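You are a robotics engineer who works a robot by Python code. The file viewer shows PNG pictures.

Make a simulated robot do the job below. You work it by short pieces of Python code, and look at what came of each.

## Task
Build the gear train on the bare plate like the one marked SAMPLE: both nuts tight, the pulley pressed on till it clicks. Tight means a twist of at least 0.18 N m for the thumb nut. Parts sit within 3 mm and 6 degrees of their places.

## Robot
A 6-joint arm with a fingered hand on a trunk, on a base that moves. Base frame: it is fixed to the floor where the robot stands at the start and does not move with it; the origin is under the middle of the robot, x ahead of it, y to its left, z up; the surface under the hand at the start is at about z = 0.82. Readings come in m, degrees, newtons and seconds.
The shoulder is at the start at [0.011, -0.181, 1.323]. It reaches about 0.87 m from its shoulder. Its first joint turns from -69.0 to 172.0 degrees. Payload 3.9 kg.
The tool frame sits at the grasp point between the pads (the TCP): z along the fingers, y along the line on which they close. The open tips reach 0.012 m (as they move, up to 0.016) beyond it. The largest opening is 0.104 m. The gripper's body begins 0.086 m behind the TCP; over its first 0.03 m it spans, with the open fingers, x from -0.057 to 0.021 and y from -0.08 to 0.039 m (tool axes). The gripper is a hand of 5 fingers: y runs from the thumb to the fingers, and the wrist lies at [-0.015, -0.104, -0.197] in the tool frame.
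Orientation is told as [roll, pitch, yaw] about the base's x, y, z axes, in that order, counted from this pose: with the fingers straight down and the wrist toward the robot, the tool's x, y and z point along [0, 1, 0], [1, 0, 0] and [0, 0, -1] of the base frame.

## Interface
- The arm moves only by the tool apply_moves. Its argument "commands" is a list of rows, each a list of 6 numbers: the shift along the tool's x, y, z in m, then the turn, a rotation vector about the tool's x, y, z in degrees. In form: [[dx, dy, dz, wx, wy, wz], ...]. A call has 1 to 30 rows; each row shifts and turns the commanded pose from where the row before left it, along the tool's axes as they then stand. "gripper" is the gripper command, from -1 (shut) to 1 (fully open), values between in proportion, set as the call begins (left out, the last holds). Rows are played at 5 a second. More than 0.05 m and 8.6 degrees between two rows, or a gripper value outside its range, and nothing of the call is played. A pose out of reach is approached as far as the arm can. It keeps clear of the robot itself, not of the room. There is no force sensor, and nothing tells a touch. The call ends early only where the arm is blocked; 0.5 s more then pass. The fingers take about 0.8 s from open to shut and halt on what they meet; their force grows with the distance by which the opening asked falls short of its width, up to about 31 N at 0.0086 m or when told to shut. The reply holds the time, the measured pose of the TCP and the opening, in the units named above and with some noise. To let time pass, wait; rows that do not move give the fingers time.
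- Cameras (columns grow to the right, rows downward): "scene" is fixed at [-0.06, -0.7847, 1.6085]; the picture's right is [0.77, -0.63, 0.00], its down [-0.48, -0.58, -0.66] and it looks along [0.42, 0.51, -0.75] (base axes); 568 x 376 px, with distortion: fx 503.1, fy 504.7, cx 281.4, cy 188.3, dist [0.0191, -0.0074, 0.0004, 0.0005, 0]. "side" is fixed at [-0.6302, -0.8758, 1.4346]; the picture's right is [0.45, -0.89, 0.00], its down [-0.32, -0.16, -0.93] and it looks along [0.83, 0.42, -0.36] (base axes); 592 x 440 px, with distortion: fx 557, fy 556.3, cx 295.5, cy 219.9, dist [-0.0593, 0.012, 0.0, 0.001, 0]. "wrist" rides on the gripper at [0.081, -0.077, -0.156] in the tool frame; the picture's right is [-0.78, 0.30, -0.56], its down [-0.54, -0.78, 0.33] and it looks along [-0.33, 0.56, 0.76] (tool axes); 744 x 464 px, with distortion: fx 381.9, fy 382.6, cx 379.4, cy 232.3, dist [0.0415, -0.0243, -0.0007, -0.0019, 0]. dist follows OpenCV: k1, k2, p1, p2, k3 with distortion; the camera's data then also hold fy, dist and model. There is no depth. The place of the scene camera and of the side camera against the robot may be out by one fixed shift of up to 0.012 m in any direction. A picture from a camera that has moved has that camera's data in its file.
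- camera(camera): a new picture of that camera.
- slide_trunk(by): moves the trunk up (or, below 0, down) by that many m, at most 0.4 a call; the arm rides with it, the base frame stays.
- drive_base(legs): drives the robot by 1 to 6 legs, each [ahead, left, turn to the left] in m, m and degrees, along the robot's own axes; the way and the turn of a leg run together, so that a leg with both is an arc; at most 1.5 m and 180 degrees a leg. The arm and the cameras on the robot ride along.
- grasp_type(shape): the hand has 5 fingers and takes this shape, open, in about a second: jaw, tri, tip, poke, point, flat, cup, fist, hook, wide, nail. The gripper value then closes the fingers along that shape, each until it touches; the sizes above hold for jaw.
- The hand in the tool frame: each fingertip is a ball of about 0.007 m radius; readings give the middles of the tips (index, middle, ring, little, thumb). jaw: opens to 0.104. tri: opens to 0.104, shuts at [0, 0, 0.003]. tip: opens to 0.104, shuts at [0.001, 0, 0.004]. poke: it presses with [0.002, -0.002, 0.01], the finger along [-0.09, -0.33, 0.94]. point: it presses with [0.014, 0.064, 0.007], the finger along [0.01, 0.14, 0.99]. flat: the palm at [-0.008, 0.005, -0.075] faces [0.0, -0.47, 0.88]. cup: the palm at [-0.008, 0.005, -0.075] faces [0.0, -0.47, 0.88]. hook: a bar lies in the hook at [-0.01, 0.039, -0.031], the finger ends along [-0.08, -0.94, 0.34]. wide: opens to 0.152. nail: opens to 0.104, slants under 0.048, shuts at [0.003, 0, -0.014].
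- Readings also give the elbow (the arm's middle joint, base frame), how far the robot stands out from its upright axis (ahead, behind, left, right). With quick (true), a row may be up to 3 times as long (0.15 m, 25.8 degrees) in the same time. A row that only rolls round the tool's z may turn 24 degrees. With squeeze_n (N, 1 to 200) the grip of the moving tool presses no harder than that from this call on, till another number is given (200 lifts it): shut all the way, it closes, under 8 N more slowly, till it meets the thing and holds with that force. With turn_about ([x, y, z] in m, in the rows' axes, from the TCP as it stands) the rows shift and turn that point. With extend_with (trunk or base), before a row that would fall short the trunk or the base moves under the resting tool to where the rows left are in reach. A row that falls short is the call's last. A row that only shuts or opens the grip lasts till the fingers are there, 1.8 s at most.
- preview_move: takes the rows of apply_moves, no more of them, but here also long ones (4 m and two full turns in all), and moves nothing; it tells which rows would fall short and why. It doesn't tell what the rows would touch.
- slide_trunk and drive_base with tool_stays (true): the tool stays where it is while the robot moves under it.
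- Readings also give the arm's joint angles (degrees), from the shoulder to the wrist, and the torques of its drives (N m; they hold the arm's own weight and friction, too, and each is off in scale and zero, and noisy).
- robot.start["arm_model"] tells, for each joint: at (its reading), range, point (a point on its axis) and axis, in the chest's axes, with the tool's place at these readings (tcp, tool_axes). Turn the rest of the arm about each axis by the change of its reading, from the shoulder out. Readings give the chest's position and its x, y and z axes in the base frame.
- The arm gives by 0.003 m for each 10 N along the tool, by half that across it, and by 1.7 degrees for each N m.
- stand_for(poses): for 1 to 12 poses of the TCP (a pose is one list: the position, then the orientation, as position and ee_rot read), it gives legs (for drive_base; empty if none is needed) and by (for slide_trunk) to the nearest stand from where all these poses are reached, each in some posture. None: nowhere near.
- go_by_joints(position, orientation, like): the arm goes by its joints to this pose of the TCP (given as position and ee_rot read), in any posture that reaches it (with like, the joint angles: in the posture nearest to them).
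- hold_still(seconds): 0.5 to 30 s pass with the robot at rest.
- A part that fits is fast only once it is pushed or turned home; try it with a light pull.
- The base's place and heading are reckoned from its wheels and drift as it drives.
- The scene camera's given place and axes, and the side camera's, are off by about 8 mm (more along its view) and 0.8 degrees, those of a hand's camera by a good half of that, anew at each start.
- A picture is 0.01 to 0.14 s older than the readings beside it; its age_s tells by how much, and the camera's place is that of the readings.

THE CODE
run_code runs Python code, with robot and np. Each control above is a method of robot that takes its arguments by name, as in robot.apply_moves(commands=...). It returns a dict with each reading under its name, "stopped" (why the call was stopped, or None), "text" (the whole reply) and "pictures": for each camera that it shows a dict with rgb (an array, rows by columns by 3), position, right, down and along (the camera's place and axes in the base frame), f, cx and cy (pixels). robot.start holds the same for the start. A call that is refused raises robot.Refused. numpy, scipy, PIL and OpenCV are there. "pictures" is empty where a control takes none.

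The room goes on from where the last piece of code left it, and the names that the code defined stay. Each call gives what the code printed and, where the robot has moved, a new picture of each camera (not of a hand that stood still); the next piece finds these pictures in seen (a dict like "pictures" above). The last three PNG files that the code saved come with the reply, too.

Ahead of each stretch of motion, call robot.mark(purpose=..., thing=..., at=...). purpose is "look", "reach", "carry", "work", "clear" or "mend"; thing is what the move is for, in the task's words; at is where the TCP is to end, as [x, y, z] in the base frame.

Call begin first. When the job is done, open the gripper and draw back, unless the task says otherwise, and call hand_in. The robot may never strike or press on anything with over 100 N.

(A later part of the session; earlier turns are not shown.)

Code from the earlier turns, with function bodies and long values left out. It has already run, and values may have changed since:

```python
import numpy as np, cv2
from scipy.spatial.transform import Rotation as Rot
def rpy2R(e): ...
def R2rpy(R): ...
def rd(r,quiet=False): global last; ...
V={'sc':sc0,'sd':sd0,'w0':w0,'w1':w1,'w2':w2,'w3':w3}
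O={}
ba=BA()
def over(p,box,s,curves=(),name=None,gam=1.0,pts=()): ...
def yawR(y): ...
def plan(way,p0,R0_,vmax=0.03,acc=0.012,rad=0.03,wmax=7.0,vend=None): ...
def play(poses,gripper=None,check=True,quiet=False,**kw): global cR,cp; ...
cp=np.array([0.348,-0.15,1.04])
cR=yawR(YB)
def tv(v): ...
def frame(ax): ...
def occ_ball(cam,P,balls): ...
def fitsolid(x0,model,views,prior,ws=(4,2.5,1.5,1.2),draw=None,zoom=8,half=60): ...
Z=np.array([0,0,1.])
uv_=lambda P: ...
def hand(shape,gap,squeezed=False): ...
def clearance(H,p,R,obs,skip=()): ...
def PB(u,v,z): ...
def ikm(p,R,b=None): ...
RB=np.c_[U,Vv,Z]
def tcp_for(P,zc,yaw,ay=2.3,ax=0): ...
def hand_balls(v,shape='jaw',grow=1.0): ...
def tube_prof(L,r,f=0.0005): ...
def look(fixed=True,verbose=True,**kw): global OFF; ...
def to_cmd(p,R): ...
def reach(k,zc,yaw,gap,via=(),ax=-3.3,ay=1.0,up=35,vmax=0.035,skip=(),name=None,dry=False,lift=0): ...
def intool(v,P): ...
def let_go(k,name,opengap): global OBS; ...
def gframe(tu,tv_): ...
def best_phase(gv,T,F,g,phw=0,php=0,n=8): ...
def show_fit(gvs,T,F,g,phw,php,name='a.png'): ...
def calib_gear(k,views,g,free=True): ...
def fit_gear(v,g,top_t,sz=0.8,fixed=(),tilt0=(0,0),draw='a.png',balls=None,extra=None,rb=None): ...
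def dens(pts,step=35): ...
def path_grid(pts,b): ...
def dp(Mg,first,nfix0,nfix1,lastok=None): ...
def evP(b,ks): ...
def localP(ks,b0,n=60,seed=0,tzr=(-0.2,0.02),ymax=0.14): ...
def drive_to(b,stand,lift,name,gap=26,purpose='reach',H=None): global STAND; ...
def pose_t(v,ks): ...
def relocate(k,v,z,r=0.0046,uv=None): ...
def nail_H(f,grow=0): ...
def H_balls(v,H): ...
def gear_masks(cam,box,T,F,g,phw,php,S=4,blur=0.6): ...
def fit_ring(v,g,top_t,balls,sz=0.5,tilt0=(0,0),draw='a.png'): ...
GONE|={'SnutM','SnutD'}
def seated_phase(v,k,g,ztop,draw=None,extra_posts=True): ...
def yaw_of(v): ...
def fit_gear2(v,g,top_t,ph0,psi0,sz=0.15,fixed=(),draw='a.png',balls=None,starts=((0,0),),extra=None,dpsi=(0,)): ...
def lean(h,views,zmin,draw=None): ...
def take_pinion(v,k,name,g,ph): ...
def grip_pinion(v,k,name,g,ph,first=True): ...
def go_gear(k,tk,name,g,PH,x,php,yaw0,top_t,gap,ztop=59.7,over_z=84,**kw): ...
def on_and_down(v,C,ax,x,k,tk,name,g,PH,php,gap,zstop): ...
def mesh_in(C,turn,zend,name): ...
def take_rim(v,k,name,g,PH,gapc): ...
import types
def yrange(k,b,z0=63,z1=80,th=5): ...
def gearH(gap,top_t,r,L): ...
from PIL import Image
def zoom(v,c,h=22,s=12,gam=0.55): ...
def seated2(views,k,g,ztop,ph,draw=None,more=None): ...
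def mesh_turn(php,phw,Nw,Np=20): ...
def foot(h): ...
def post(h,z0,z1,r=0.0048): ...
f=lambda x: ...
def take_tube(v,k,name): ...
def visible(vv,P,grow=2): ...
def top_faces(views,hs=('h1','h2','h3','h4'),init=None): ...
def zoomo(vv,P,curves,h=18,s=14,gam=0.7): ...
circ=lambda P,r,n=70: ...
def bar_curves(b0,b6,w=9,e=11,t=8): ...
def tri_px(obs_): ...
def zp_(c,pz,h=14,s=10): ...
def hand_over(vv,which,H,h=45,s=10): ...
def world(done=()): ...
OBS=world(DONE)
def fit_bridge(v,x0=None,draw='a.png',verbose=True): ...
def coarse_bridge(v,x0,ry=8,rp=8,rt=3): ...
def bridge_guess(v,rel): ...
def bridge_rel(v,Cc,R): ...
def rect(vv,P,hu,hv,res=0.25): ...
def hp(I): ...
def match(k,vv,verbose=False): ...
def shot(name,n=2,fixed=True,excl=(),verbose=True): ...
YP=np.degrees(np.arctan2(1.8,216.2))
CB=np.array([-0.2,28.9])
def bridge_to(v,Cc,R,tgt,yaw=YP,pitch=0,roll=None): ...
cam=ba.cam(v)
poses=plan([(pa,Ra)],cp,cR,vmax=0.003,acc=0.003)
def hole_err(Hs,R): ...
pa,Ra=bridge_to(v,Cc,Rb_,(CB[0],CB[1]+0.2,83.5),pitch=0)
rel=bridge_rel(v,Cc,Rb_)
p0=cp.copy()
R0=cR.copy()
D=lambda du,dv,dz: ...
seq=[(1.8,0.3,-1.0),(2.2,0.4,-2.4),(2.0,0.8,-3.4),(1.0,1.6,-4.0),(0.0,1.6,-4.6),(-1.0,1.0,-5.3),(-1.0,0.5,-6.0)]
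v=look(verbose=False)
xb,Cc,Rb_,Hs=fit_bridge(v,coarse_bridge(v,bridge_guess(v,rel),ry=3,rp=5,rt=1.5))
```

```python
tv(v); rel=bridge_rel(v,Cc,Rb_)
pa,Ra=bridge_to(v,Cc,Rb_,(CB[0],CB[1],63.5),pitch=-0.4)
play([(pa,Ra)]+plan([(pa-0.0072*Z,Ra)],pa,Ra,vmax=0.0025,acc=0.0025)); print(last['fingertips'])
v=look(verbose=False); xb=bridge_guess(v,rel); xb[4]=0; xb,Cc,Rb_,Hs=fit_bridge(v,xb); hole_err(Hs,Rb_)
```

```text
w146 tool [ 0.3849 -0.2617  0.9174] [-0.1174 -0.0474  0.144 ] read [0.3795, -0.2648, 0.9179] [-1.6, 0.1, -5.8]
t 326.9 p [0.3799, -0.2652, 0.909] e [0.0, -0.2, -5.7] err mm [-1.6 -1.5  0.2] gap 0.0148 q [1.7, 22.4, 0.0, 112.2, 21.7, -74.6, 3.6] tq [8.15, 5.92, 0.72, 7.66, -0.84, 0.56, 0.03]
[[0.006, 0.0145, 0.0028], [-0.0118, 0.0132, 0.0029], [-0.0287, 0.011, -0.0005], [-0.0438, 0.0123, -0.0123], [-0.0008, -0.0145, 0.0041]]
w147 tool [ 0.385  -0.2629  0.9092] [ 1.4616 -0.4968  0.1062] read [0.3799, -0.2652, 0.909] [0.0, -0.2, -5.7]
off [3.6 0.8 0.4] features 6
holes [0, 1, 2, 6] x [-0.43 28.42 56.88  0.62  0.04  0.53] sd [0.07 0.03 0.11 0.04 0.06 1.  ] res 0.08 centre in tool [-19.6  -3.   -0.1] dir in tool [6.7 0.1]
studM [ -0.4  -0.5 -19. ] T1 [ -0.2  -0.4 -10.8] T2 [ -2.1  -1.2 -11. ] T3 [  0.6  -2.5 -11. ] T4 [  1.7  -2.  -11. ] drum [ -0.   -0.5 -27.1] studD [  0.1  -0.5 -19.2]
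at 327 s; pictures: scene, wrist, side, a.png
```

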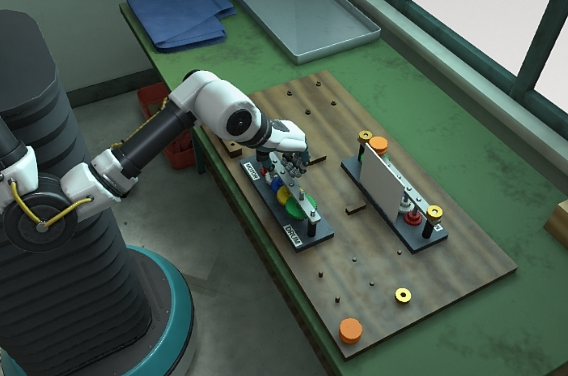

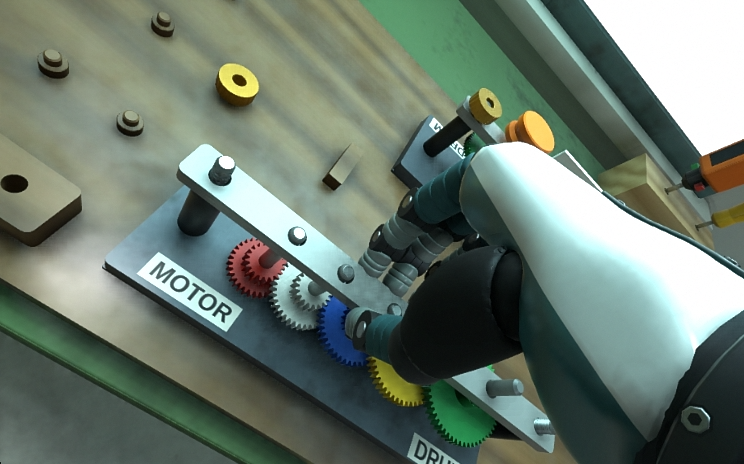

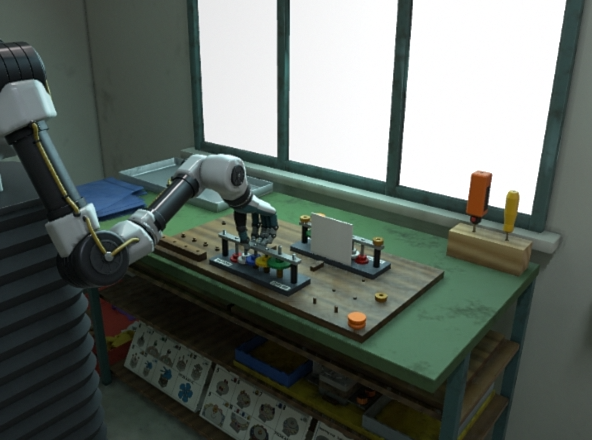

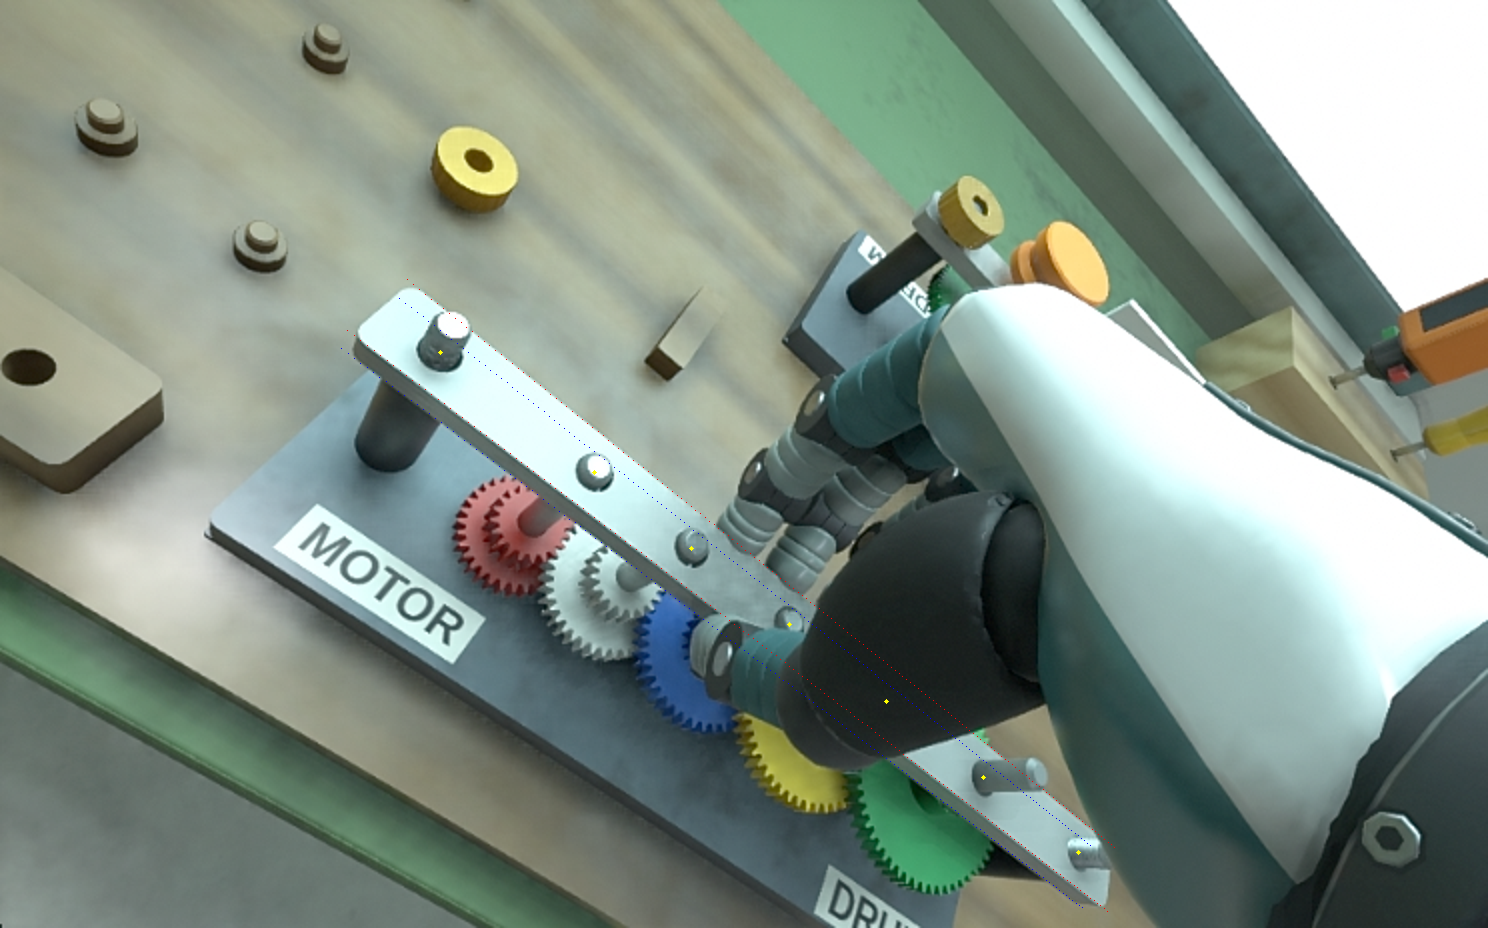

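```python
R0=np.array([[0,1,0],[1,0,0],[0,0,-1.]]).T
print(rpy2R([0,0,0]) if True else '', yawR(0))
import dis
def gl(code):
    s={i.argval for i in dis.get_instructions(code) if i.opname=='LOAD_GLOBAL'}
    for c_ in code.co_consts:
        if hasattr(c_,'co_names'): s|=gl(c_)
    return s
use={}
fns={n:f_ for n,f_ in globals().items() if isinstance(f_,types.FunctionType) and f_.__globals__ is globals()}
for cn,cl in list(globals().items()):
    if isinstance(cl,type) and cl.__module__ not in ('builtins',) :
        for n,f_ in vars(cl).items():
            if isinstance(f_,types.FunctionType) and f_.__globals__ is globals(): fns[cn+'.'+n]=f_
for n,f_ in fns.items():
    for g_ in gl(f_.__code__):
        if g_ in globals() and not isinstance(globals()[g_],(types.ModuleType,types.FunctionType,type)): use.setdefault(g_,[]).append(n)
for g_,ns in sorted(use.items()): print(g_,ns[:7])
tv('w146'); tv('w147'); print(R2rpy(cR),last['ee_rot'])
```

```text
[[ 0.  1.  0.]
 [ 1.  0.  0.]
 [ 0.  0. -1.]] [[ 0.  1.  0.]
 [ 1.  0.  0.]
 [ 0.  0. -1.]]
A_ ['fit_lying']
BH ['fit_bridge', 'coarse_bridge']
B_ ['fit_lying']
B_t ['mkpath']
Be ['mkpath']
DONE ['let_go']
DOWN ['retarget']
FE ['refine', 'detect', 'obs', 'drive_to']
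FO ['fo', 'ex_fixed']
FX ['fit_shaft2', 'shot', 'drawhand', 'lookshaft', 'fit_lying', 'fit_v', 'fit_tube']
GE ['_world0', 'seated_phase', 'take_pinion', 'grip_pinion', 'go_gear', 'on_and_down', 'take_rim']
GONE ['detect', 'pick_and_carry_shaft', 'insert_shaft', 'carry', 'drive_to', 'take_pinion', 'grip_pinion']
JA ['fk', 'fkb']
JI ['fkread']
JP ['fk', 'fkb']
JR ['allik', 'margin', 'margb']
LOG ['rd']
LP ['evalb', 'evalb2']
LR ['evalb', 'evalb2']
LSH ['insert_shaft']
NV ['look', 'drive_to']
O ['add', 'refine', 'detect', 'register', 'obs', 'look', 'pose_t']
OBS ['reach', 'carry', 'slide_down', 'drive_to', 'on_and_down']
OFF ['to_cmd', 'reach', 'carry', 'slide_down', 'drive_to', 'on_and_down', 'mesh_in']
PATHS ['evP']
PIN ['pick_shaft_approach', 'pick_and_carry_shaft']
PK ['bestfor', 'T_for', 'table']
PL ['bestfor']
PP ['evalstand', 'pose', 'mk']
Q0 ['fk', 'fkb']
QA ['evalstand', 'evalb', 'evalb2', 'show', 'ev', 'ikm', 'evT']
R0 ['rpy2R', 'R2rpy']
RB ['f', 'obstacles', '_obst0', 'obstacles2', 'calib_gear', 'seated_phase', 'on_and_down']
RES ['bestfor']
RS ['pick_shaft_approach']
RY ['path_grid']
Rc_ ['toolcam']
SCR ['world']
SP ['_world0']
ST ['_world0']
STAND ['snap', 'dyaw_st', 'drive_to']
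T ['f']
T0R ['fk', 'fkb']
T0p ['fk', 'fkb']
TH ['mesh_turn']
TO ['ex_tips']
TOP ['top_faces']
TPL ['shot', 'match']
Tc ['toolcam']
U ['pick_and_carry_shaft', 'uv_', 'PB', 'lean', 'lm', 'vmodel', 'mm']
V ['refine', 'snap', 'detect', 'toolpose', 'tv', 'toolpose_', 'fo']
Vv ['pick_and_carry_shaft', 'uv_', 'PB', 'lean', 'lm', 'vmodel', 'mm']
YB ['leanR', 'tcp_for', 'carry', 'wy', 'yaw_of']
YS ['path_grid', 'dp']
YY ['yrange']
Z ['release', 'pick_shaft_approach', 'pick_and_carry_shaft', 'insert_shaft', 'lying_model', 'PB', 'obstacles']
ax_t ['mkpath']
ba ['refine', 'snap', 'detect', 'toolpose', 'toolpose_', 'ex_fixed', 'fit_shaft']
cR ['play', 'go', 'snap', 'retarget', 'release', 'pick_shaft_approach', 'pick_and_carry_shaft']
cp ['brief', 'play', 'go', 'snap', 'retarget', 'release', 'pick_shaft_approach']
cur_R ['prev']
cur_p ['prev']
gG ['f']
gv ['f']
idx ['evalb', 'evalb2']
last ['rd', 'leg_to', 'chest_now', 'brief', 'snap', 'grip', 'pick_and_carry_shaft']
off ['mkpath']
p0 ['D']
robot ['avg', 'prev', 'play', 'grip', 'pick_shaft_approach', 'pick_and_carry_shaft', 'insert_shaft']
sl ['Rr']
tasks ['evalb']
tt ['slip_on', 'slide_down', 'on_and_down', 'mesh_in']
v ['go_gear']
w0 ['ex_tips']
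xl ['fit_lying']
yawS ['graspR']
zp ['lying_model', 'uv_', 'cyl', 'tcp_for', 'obs', 'relocate', 'foot']
w146 tool [ 0.3849 -0.2617  0.9174] [-1.5407  0.1146 -5.4253] read [0.3795, -0.2648, 0.9179] [-1.6, 0.1, -5.8]
w147 tool [ 0.385  -0.2629  0.9092] [ 0.0786 -0.1774 -5.4532] read [0.3799, -0.2652, 0.909] [0.0, -0.2, -5.7]
[ 0.1113 -0.0049 -5.5761] [0.0, -0.2, -5.7]
at 327 s; pictures: none, as the robot has not moved
```

```python
_w3=world
def world(done=()):
    o=_w3(done)
    if 'bridge' in done:
        Rb2=RB@Rot.from_euler('z',YP,degrees=True).as_matrix()
        o['bridge']=('box',PB(-0.2,28.9,52.5),Rb2,np.array([0.009,0.123,0.004]))
        o['blk1']=('box',PB(113,96,-8.5),RB,np.array([0.026,0.006,0.0065])); o['blk2']=('box',PB(113,-60,-8.5),RB,np.array([0.026,0.006,0.0065]))
    return o
print(OBS['bridge'][2],RB)
let_go('bridge','bridge',30)
GONE.update(['T1','T2','T3','T4'])
v=look(verbose=False); xb,Cc,Rb_,Hs=fit_bridge(v,xb)
Image.fromarray(np.vstack([np.hstack([zoom('w140',(90,140),50,5,0.7),zoom('w139',(91,160),50,5,0.7),zoom('w119',(500,403),25,10,0.6)]),
  np.hstack([zoom('w134',(510,60),28,9,0.7)[:500,:500],zoom('w147',(490,110),28,9,0.7)[:500,:500],zoom('w128',(240,22),28,9,0.7)[:500,:500]])])).save('b.png')
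Image.fromarray(np.vstack([np.hstack([zoom('w134',(404,400),42,6,0.7),zoom('w132',(386,398),42,6,0.7),zoom('w129',(484,426),36,7,0.7)]),
  np.hstack([zoom('w122',(458,42),42,6,0.7),zoom('w120',(424,72),36,7,0.7),zoom('w112',(505,75),36,7,0.7)])])).save('c.png')
```

```text
[[ 0.9753  0.2207  0.    ]
 [-0.2207  0.9753  0.    ]
 [ 0.      0.      1.    ]] [[ 0.9753  0.2207  0.    ]
 [-0.2207  0.9753  0.    ]
 [ 0.      0.      1.    ]]
w148 tool [ 0.3848 -0.2618  0.909 ] [ 0.0217 -0.1906 -5.4496] read [0.3796, -0.263, 0.9092] [0.0, -0.2, -5.7]
off [3.4 1.9 0.2] features 5
holes [0, 1, 2, 6] x [-0.71 28.91 57.21  0.57 -0.01  0.53] sd [0.07 0.03 0.11 0.04 0.06 1.  ] res 0.07 centre in tool [-20.1  -3.   -0.5] dir in tool [6.7 0.1]
at 328 s; pictures: scene, wrist, side, a.png, b.png, c.png
```

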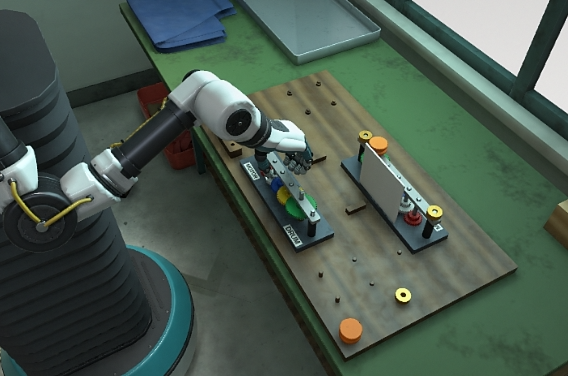

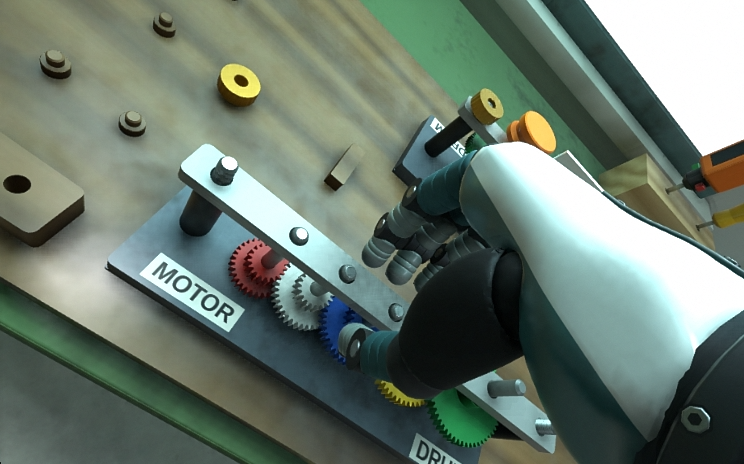

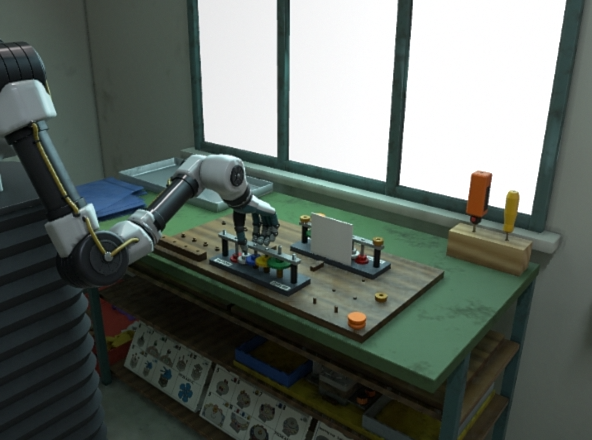

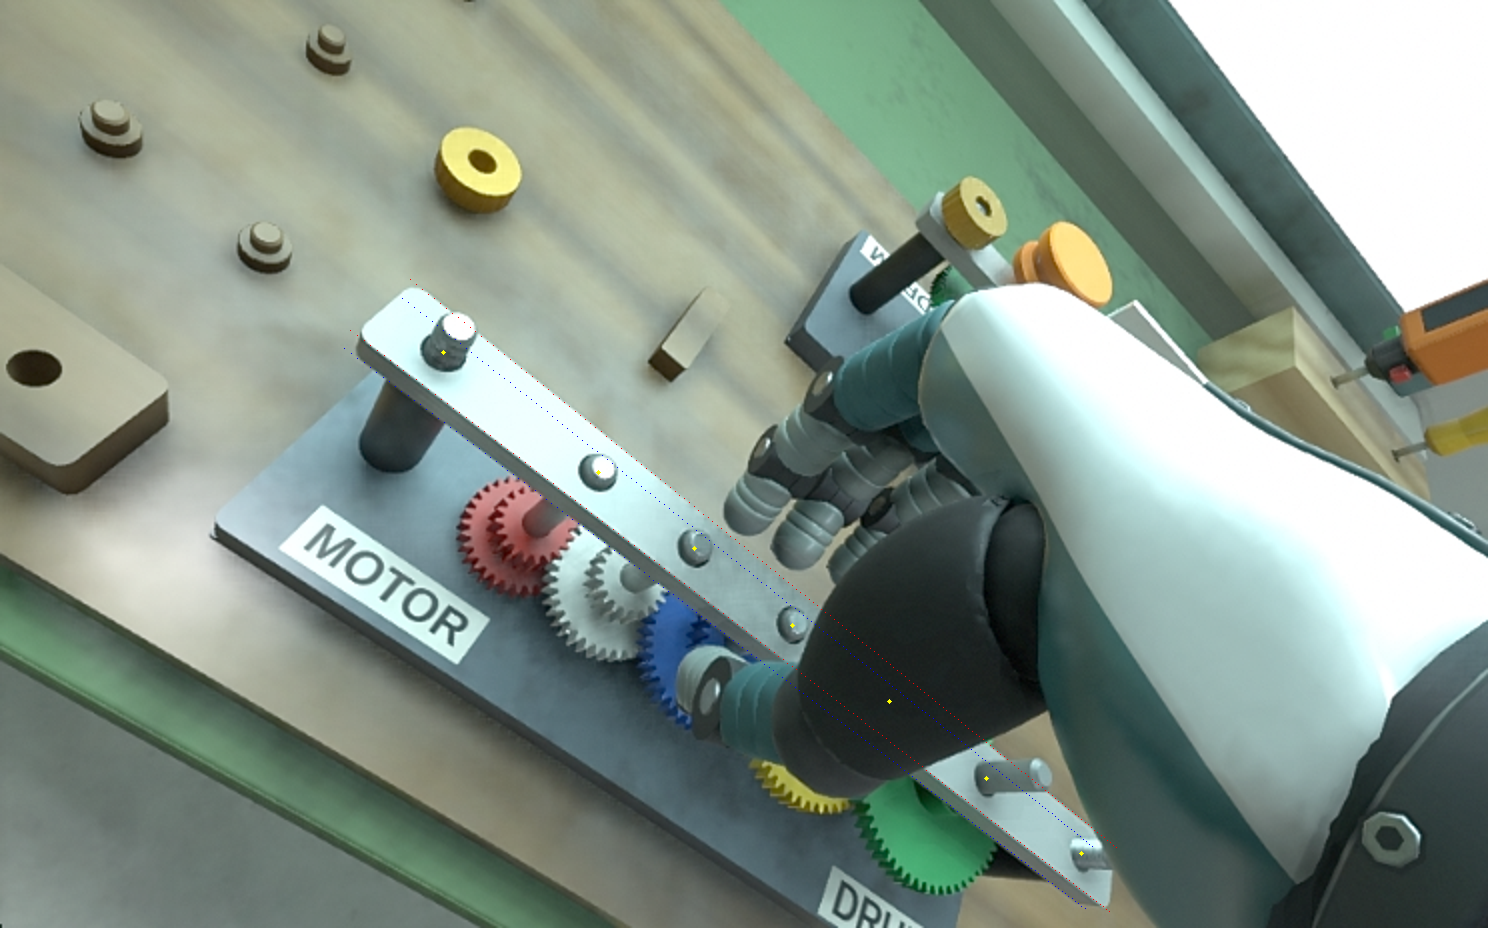

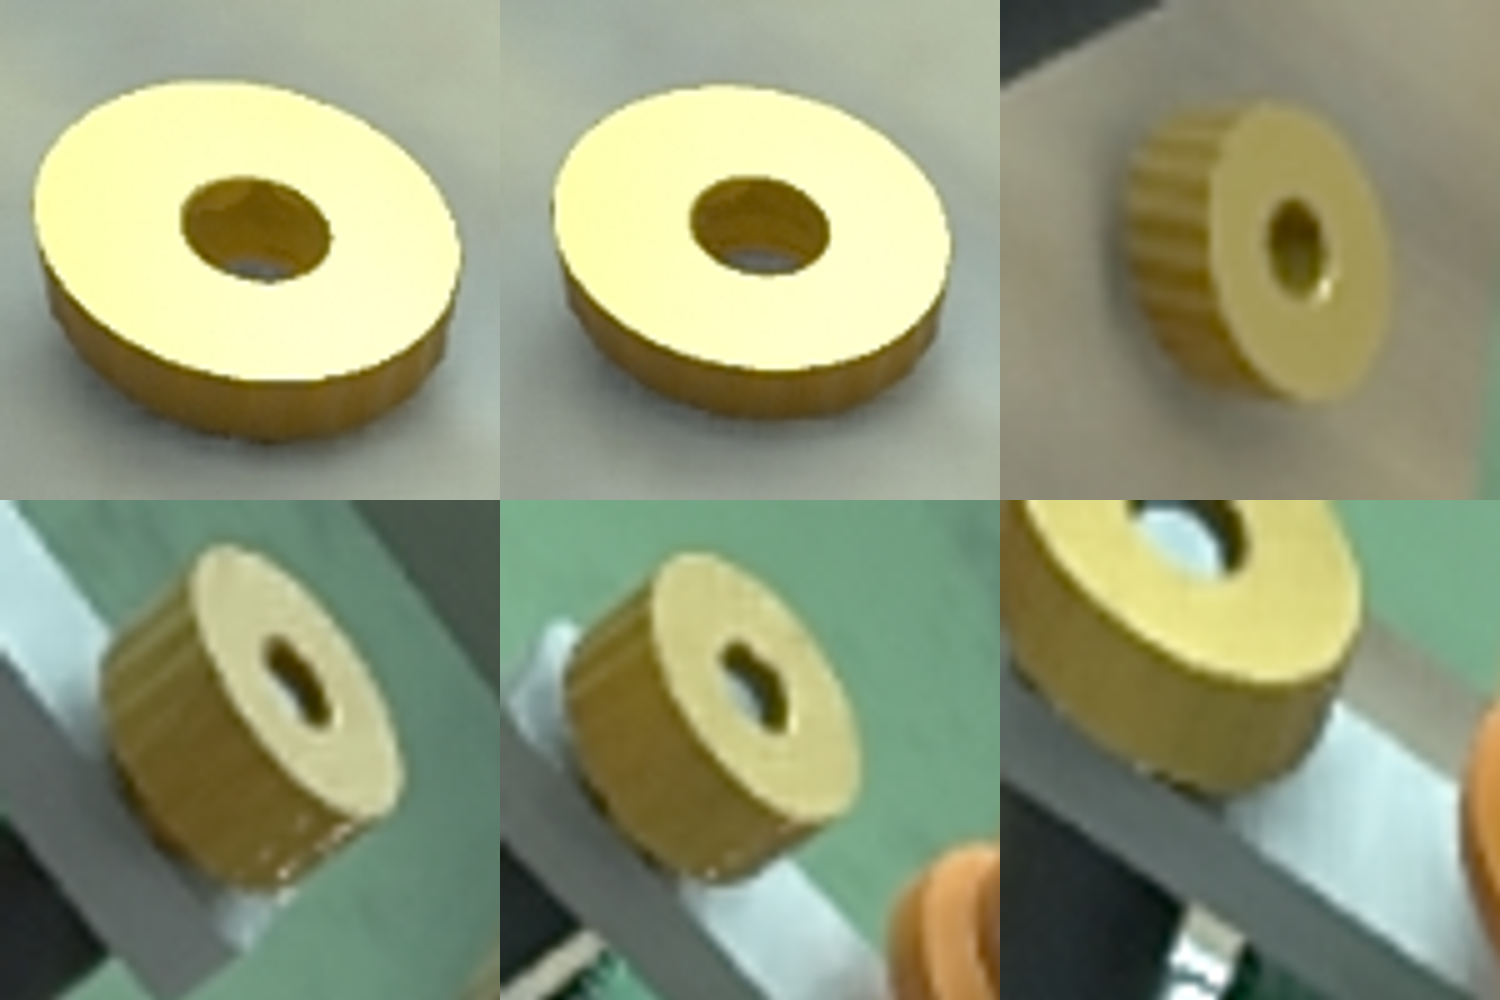

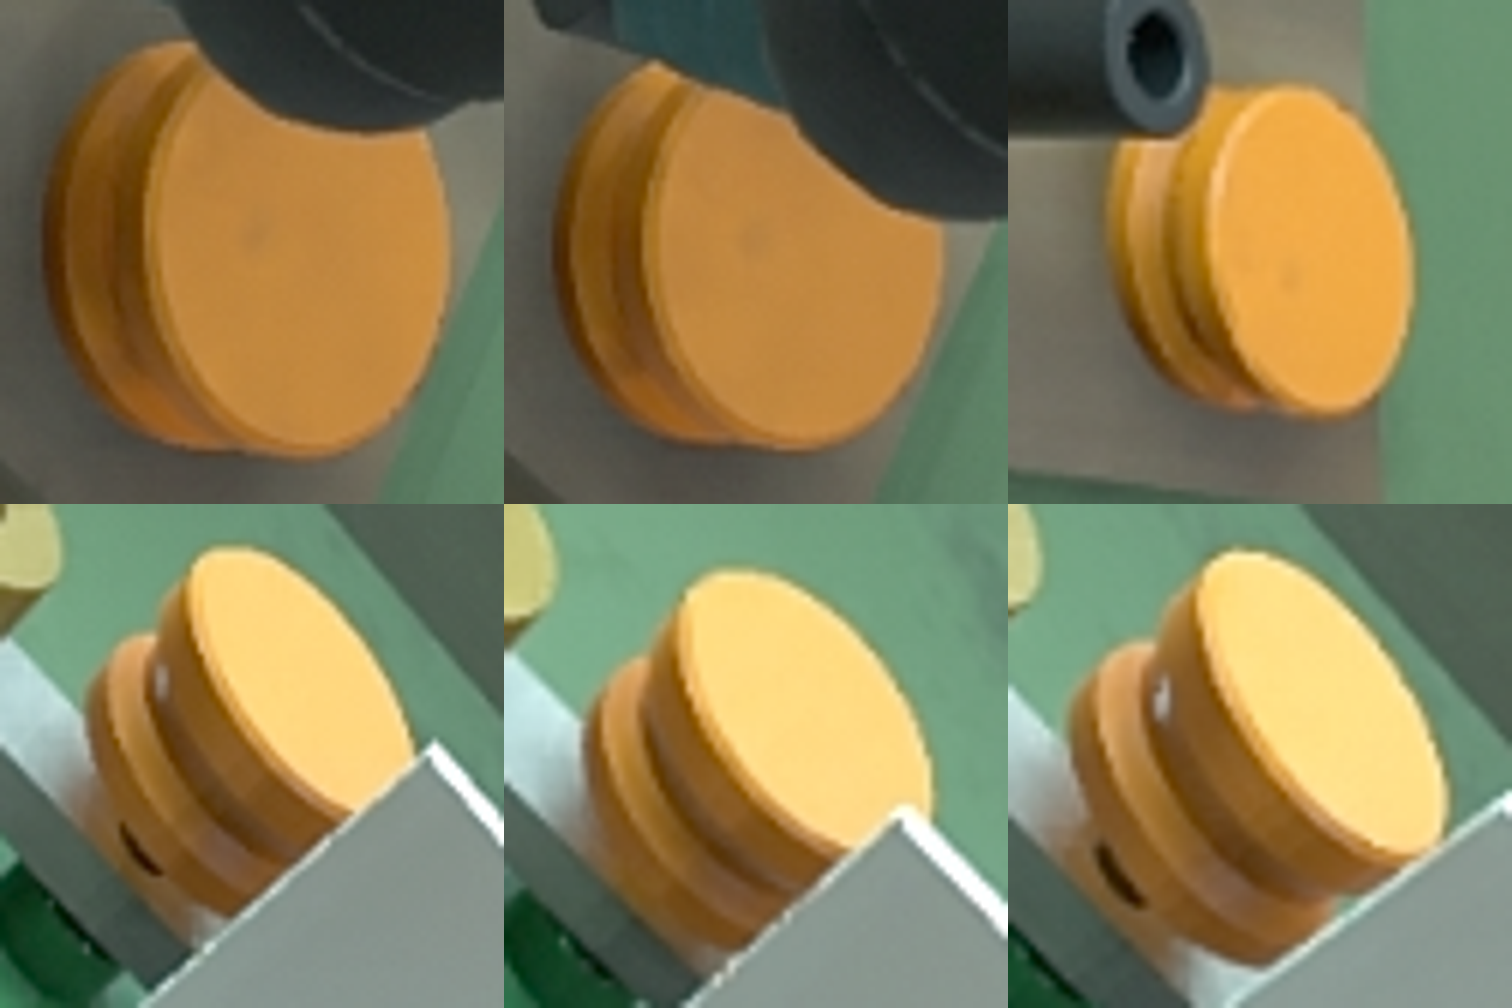

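```python
def solid_views(vs,zmask=None):
    out=[]
    for vv in vs:
        c=ba.cam(vv); bl=hand_balls(vv,grow=3)
        out.append((c,V[vv],(lambda c,bl:lambda Lq,P:~occ_ball(c,P,bl)&(zmask(Lq) if zmask else True))(c,bl),0.25,1.0))
    return out
def fit_disc(vs,x0,draw=None,zmask=None,half=50,fx=None,zoom_=5):
    m_=lambda x:(PB(x[0],x[1],x[2]-x[3]),frame(Z),tube_prof(x[3]*1e-3,x[4]*1e-3,0.0003))
    pri=(lambda x:np.zeros(1)) if fx is None else (lambda x:np.concatenate([np.repeat((x[i]-a)/s,10) for i,(a,s) in fx.items()]))
    xs,sd,res_=fitsolid(x0,m_,solid_views(vs,zmask),pri,ws=(4,2.5,1.5,1.2),draw=draw,zoom=zoom_,half=half); print(np.round(xs,2),np.round(sd,2),round(res_,2)); return xs
xA=fit_disc(['w115','w119','w139','w140','w148','w112'],[98,179.5,-1.2,10,13],'a.png')
xS=fit_disc(['w134','w132','w125','w131'],[185.9,-177,70.4,10,13],'b.png',zmask=lambda Lq:Lq[:,2]>0.003)
xP=fit_disc(['w134','w132','w129','w128','w127'],[-35,-271,3.5,18,18],'c.png',zmask=lambda Lq:(Lq[:,2]<0.003)|(Lq[:,2]>0.015))
```

```text
[ 97.99 179.56  -0.7   10.79  12.72] [0.03 0.02 0.06 0.08 0.02] 0.25
Traceback (most recent call last):
  File "code226", line 12, in <module>
    xS=fit_disc(['w134','w132','w125','w131'],[185.9,-177,70.4,10,13],'b.png',zmask=lambda Lq:Lq[:,2]>0.003)
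  File "code226", line 10, in fit_disc
    xs,sd,res_=fitsolid(x0,m_,solid_views(vs,zmask),pri,ws=(4,2.5,1.5,1.2),draw=draw,zoom=zoom_,half=half); print(np.round(xs,2),np.round(sd,2),round(res_,2)); return xs
               ~~~~~~~~^^^^^^^^^^^^^^^^^^^^^^^^^^^^^^^^^^^^^^^^^^^^^^^^^^^^^^^^^^^^^^^^^^^^^^^^^^^^^^^^^^^
IndexError: index -1 is out of bounds for axis 0 with size 0
at 328 s; pictures: a.png
```

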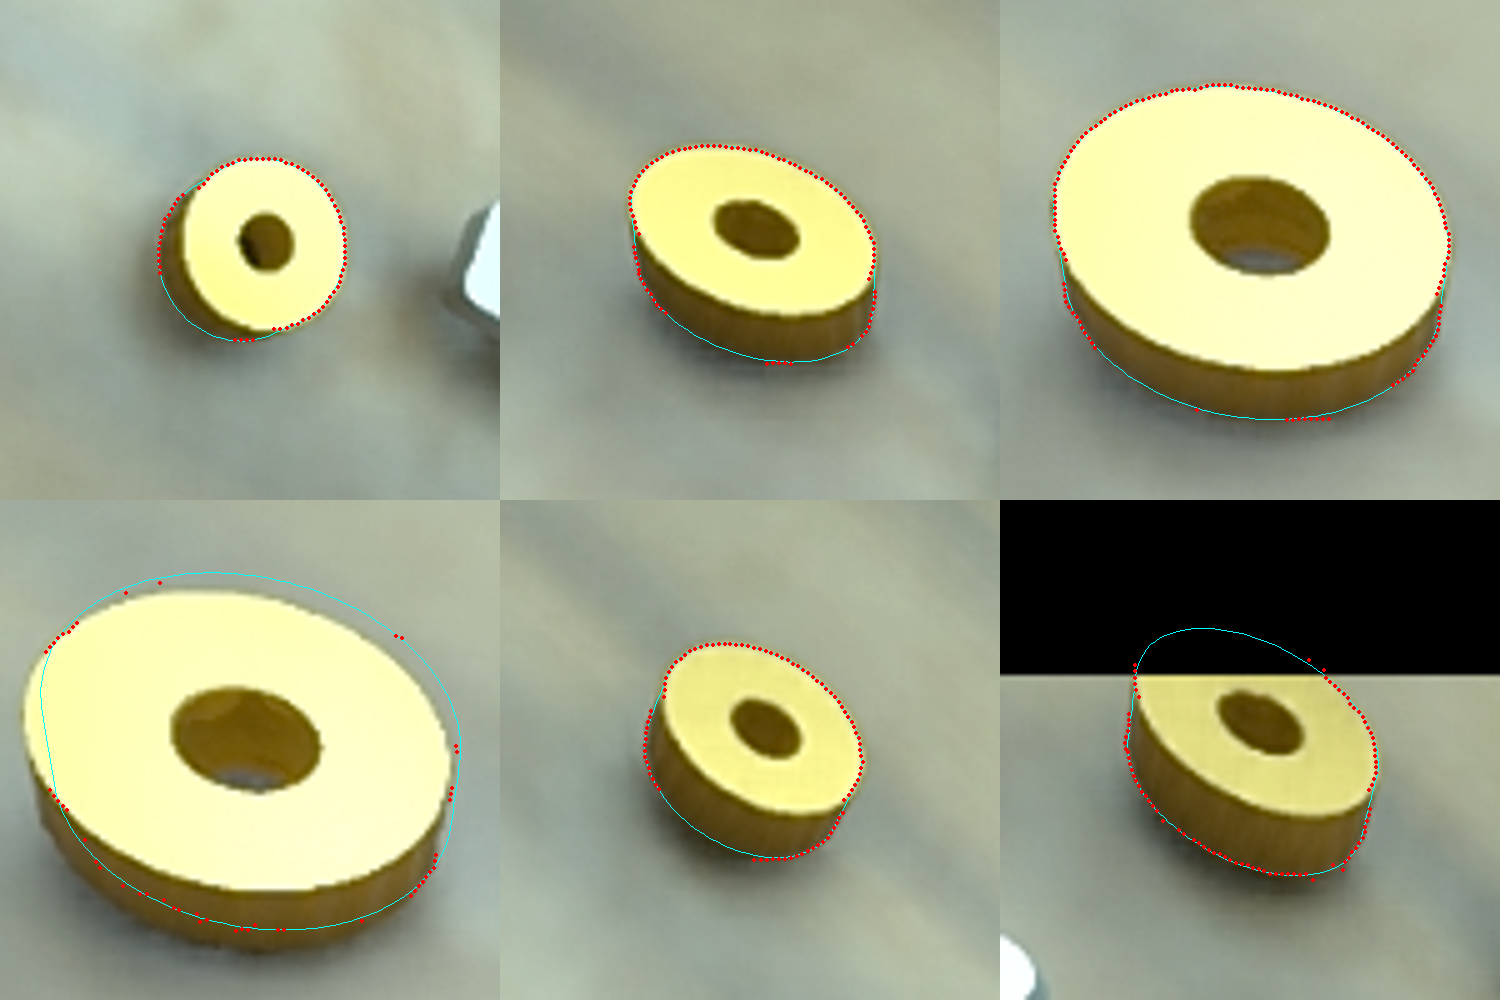

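```python
def tryfit(*a,**k):
    try: return fit_disc(*a,**k)
    except Exception as e: print('fail',e)
xS=tryfit(['w134','w132','w125'],[185.9,-177,70.4,11,13],None,zmask=lambda Lq:Lq[:,2]>0.002,fx={3:(11,0.1)})
xS2=tryfit(['w147','w146','w122','w120','w112','w119'],[186.2,38.8,70.4,11,13],'a.png',fx={3:(11,0.3)},half=40)
xP=tryfit(['w134','w132','w129','w128'],[-35,-271,3.5,18,18],'c.png',zmask=lambda Lq:(Lq[:,2]<0.003)|(Lq[:,2]>0.015))
xQ=tryfit(['w112','w110','w114','w120','w122','w119'],[186.7,-1,80.5,18,18],'b.png',zmask=lambda Lq:(Lq[:,2]<0.003)|(Lq[:,2]>0.015))
```

```text
[ 186.15 -177.04   70.56   11.     12.6 ] [0.46 0.08 0.19 0.03 0.06] 0.41
[186.66  39.13  70.42  10.48  12.71] [0.11 0.02 0.07 0.05 0.02] 0.38
[ -35.09 -270.62 -154.01 -144.62   17.97] [0.06 0.14 0.54 0.69 0.04] 0.0
[186.33  -1.69  84.03  18.39  17.64] [0.12 0.03 0.06 0.06 0.04] 0.34
at 328 s; pictures: a.png, c.png, b.png
```

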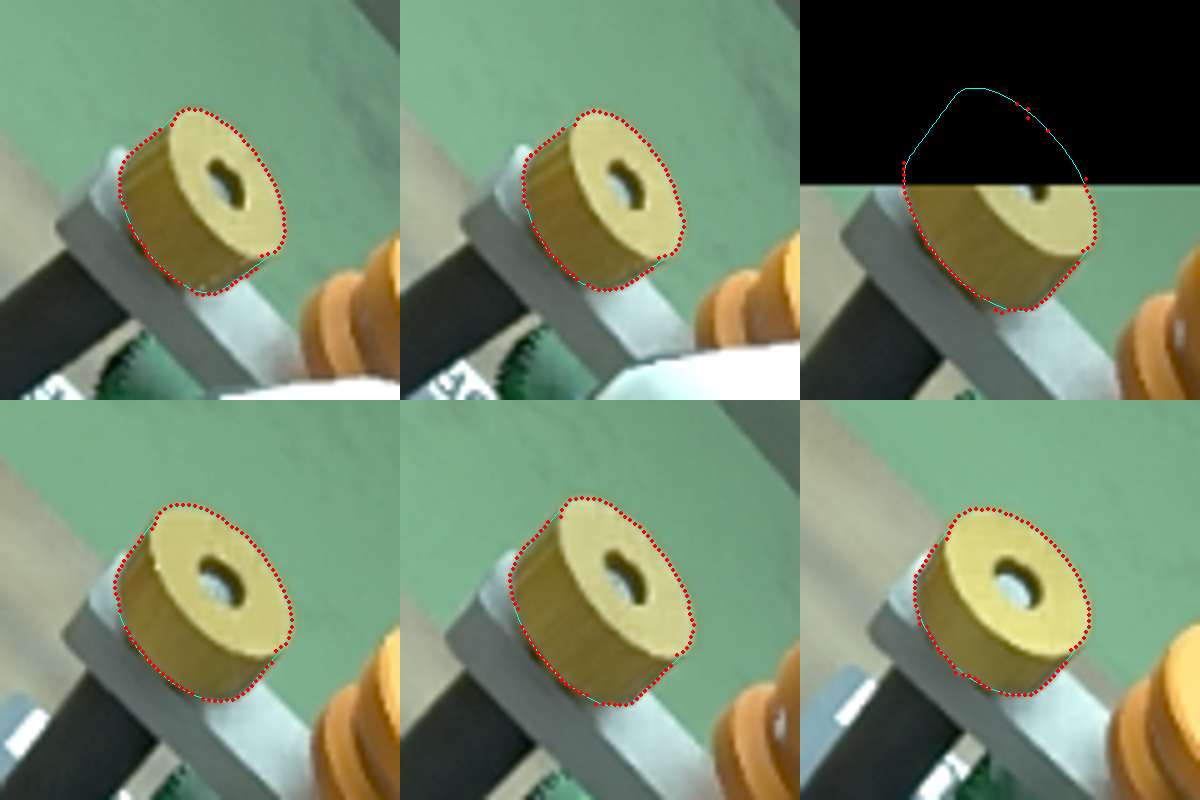

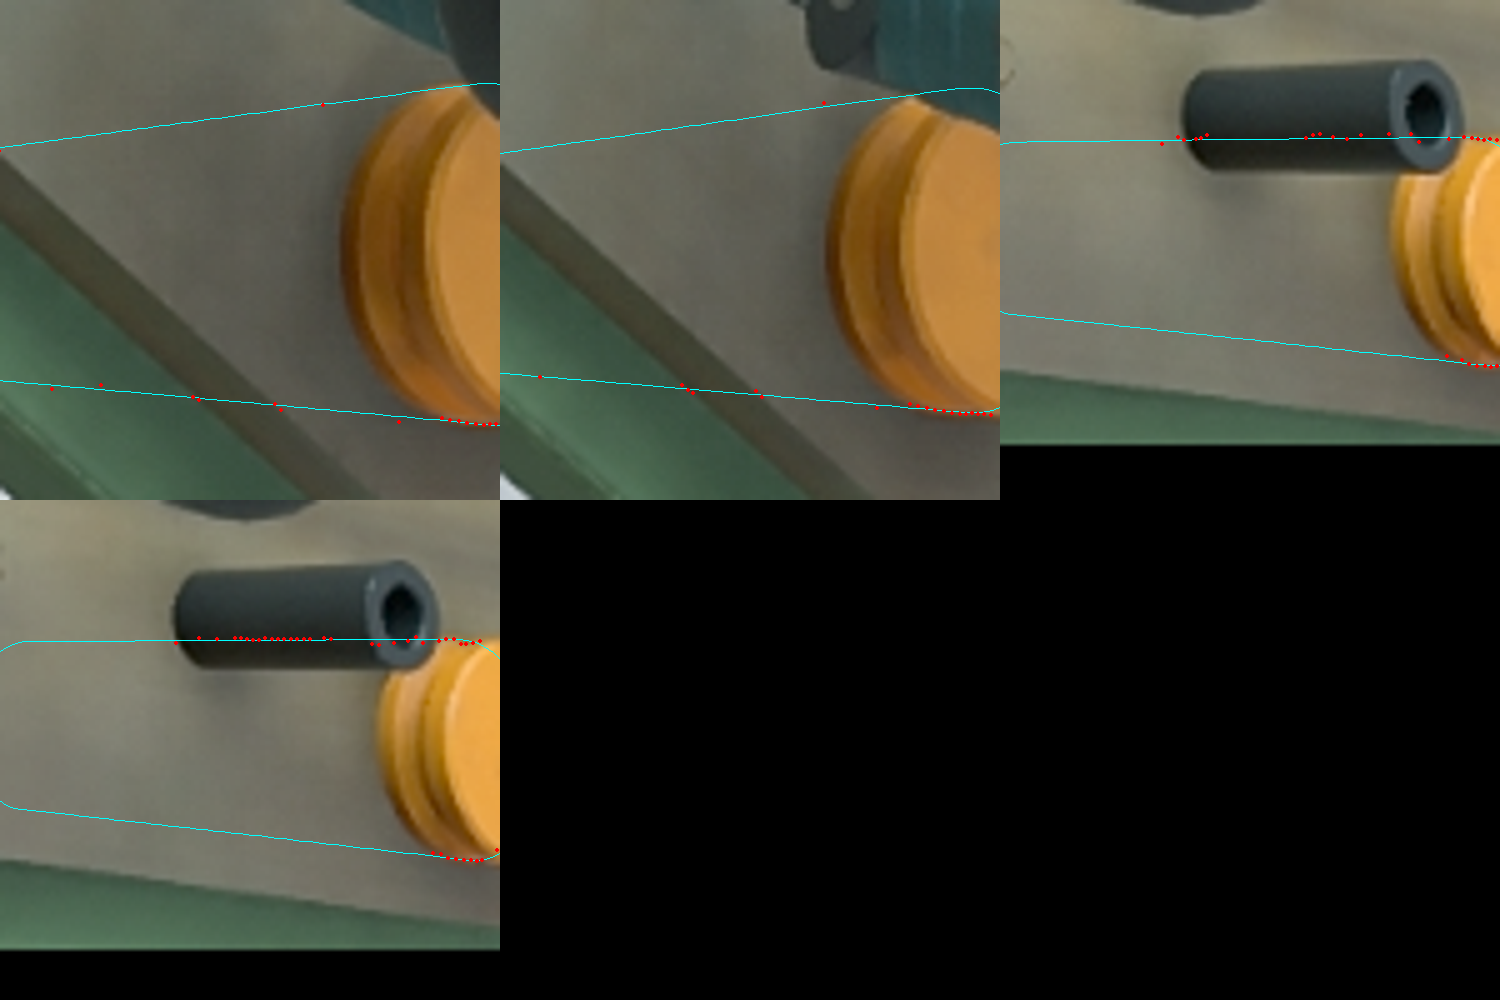

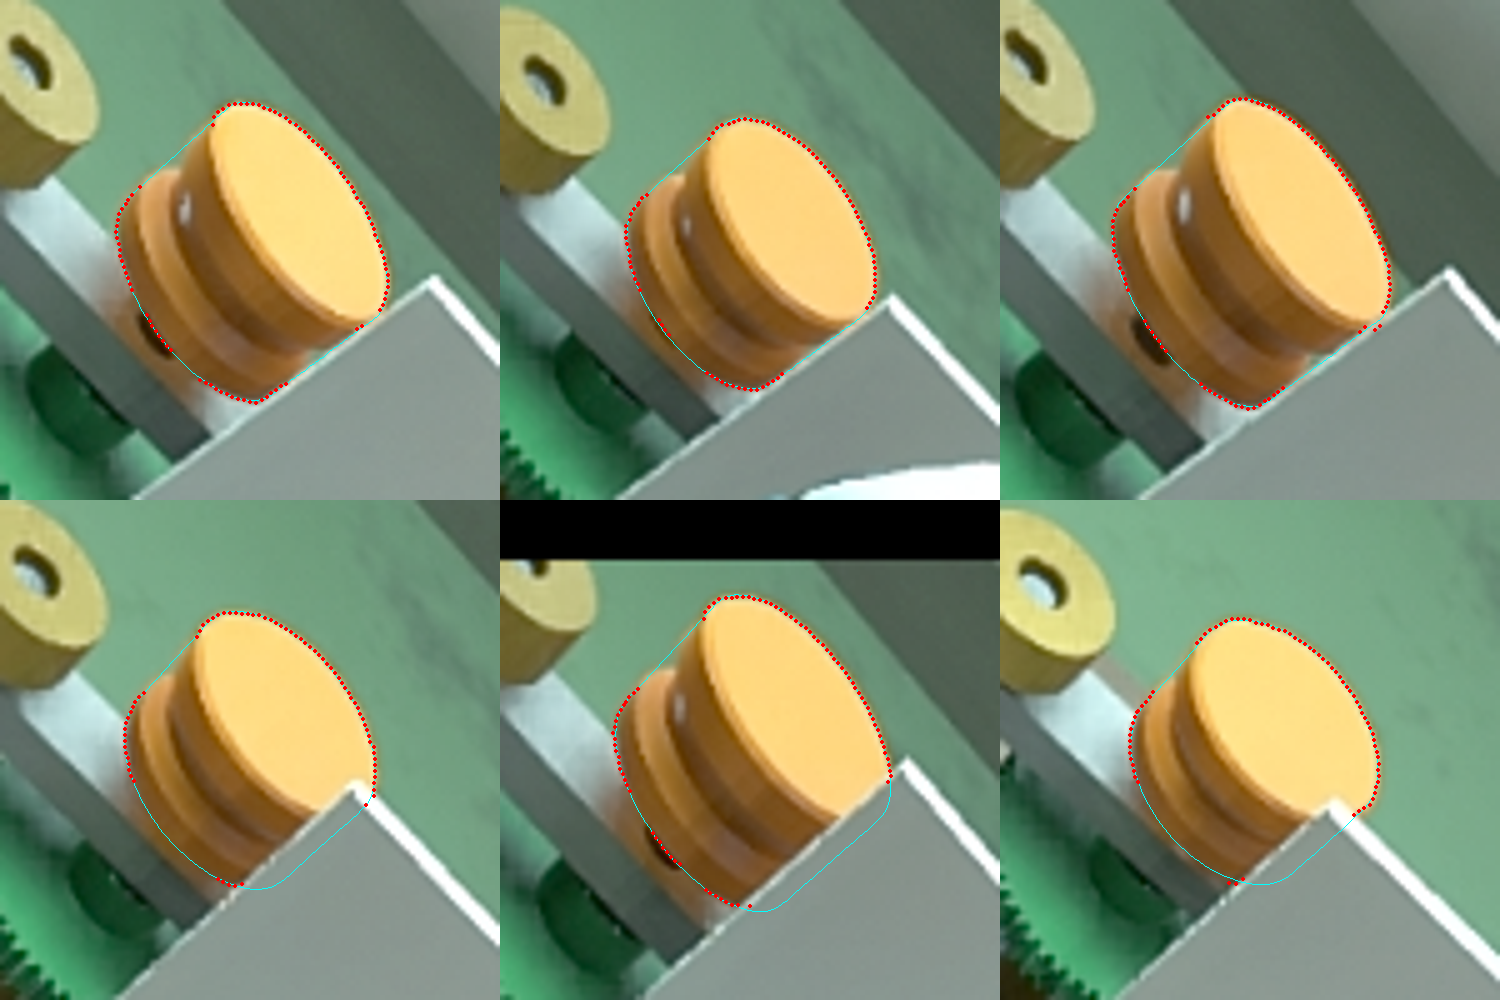

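```python
for y in range(-110,101,15):
    p,R=tcp_for(ba.P['studD'],66.5,y,ay=0.8,ax=-3.5)
    c1=clearance(hand('jaw',30),p,R,OBS,('studD','slA','bridge'))[0]; c2=clearance(hand('jaw',19,True),p,R,OBS,('studD','slA','bridge'))[0]
    print(y,round(c1[0],1),c1[1:],round(c2[0],1),c2[1:],round(float(ikm(*to_cmd(p,R))[0])))
print(uv_(ba.P['nutB']))
ok=reach('nutB',-5+15,-40,32,via=[PB(10,10,97),PB(55,-170,80)],ax=-3.5,ay=0.8,lift=36,up=28,name='thumb nut',skip=('bridge',),dry=True)
```

```text
-110 9.5 ('thumb', 'drum') 12.4 ('thumb', 'drum') 6
-95 3.8 ('thumb', 'drum') 7.9 ('thumb', 'drum') 12
-80 1.5 ('thumb', 'drum') 6.1 ('thumb', 'drum') 18
-65 4.4 ('thumb', 'drum') 7.7 ('thumb', 'drum') 24
-50 10.4 ('thumb', 'drum') 11.8 ('thumb', 'drum') 31
-35 17.4 ('thumb', 'drum') 17.2 ('thumb', 'drum') 38
-20 22.8 ('thumb', 'green') 22.6 ('thumb', 'green') 40
-5 23.8 ('index', 'green') 22.9 ('index', 'green') 41
10 22.3 ('index', 'green') 21.6 ('index', 'drum') 43
25 17.5 ('index', 'drum') 16.4 ('index', 'drum') 47
40 10.5 ('index', 'drum') 10.7 ('index', 'drum') 46
55 4.0 ('index', 'drum') 6.3 ('index', 'drum') 35
70 0.8 ('index', 'drum') 5.2 ('index', 'drum') 22
85 3.5 ('index', 'drum') 8.0 ('index', 'drum') 11
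100 1.8 ('middle', 'drum') 6.5 ('middle', 'drum') 2
[  76.6 -257.4   -1.3]
rows 18 clear (6.7, 'thumb', 'drum') at 6 ik min 28 at 17
not moved
at 328 s; pictures: none, as the robot has not moved
```

```python
ok=reach('nutB',-5+15,-40,32,via=[PB(14,10,102),PB(55,-170,84)],ax=-3.5,ay=0.8,lift=38,up=28,name='thumb nut',skip=('bridge',),vmax=0.04)
if ok:
    v=look(); print(intool(v,ba.P['nutB']),[k for k,vv in O if vv==v]); over(V[v],(280,200,480,400),5,[],'a.png',gam=0.6)
```

```text
rows 17 clear (12.9, 'index', 'h2') at 0 ik min 28 at 16
t 332.6 p [0.3872, -0.5765, 0.8645] e [0.1, 0.0, -53.3] err mm [-2.1  0.5 -1.1] gap 0.0331 q [33.0, 34.3, 0.0, 45.0, 13.5, -48.8, 25.1] tq [13.52, 10.86, 0.38, 6.67, -0.83, 0.66, 0.02]
w149 dpose [ 0.55  0.15 -0.44] [-0.226  0.108  0.079] nutB:0.31 pg6:0.47 pg7:0.17
w149 tool [ 0.3945 -0.5744  0.8644] [  0.1059   0.0551 -52.9058] read [0.3872, -0.5765, 0.8645] [0.1, 0.0, -53.3]
off [ 5.2  2.6 -1.1] features 3
[-3.9  1.4 13.5] ['nutB', 'pg6', 'pg7']
at 333 s; pictures: scene, wrist, side, a.png
```

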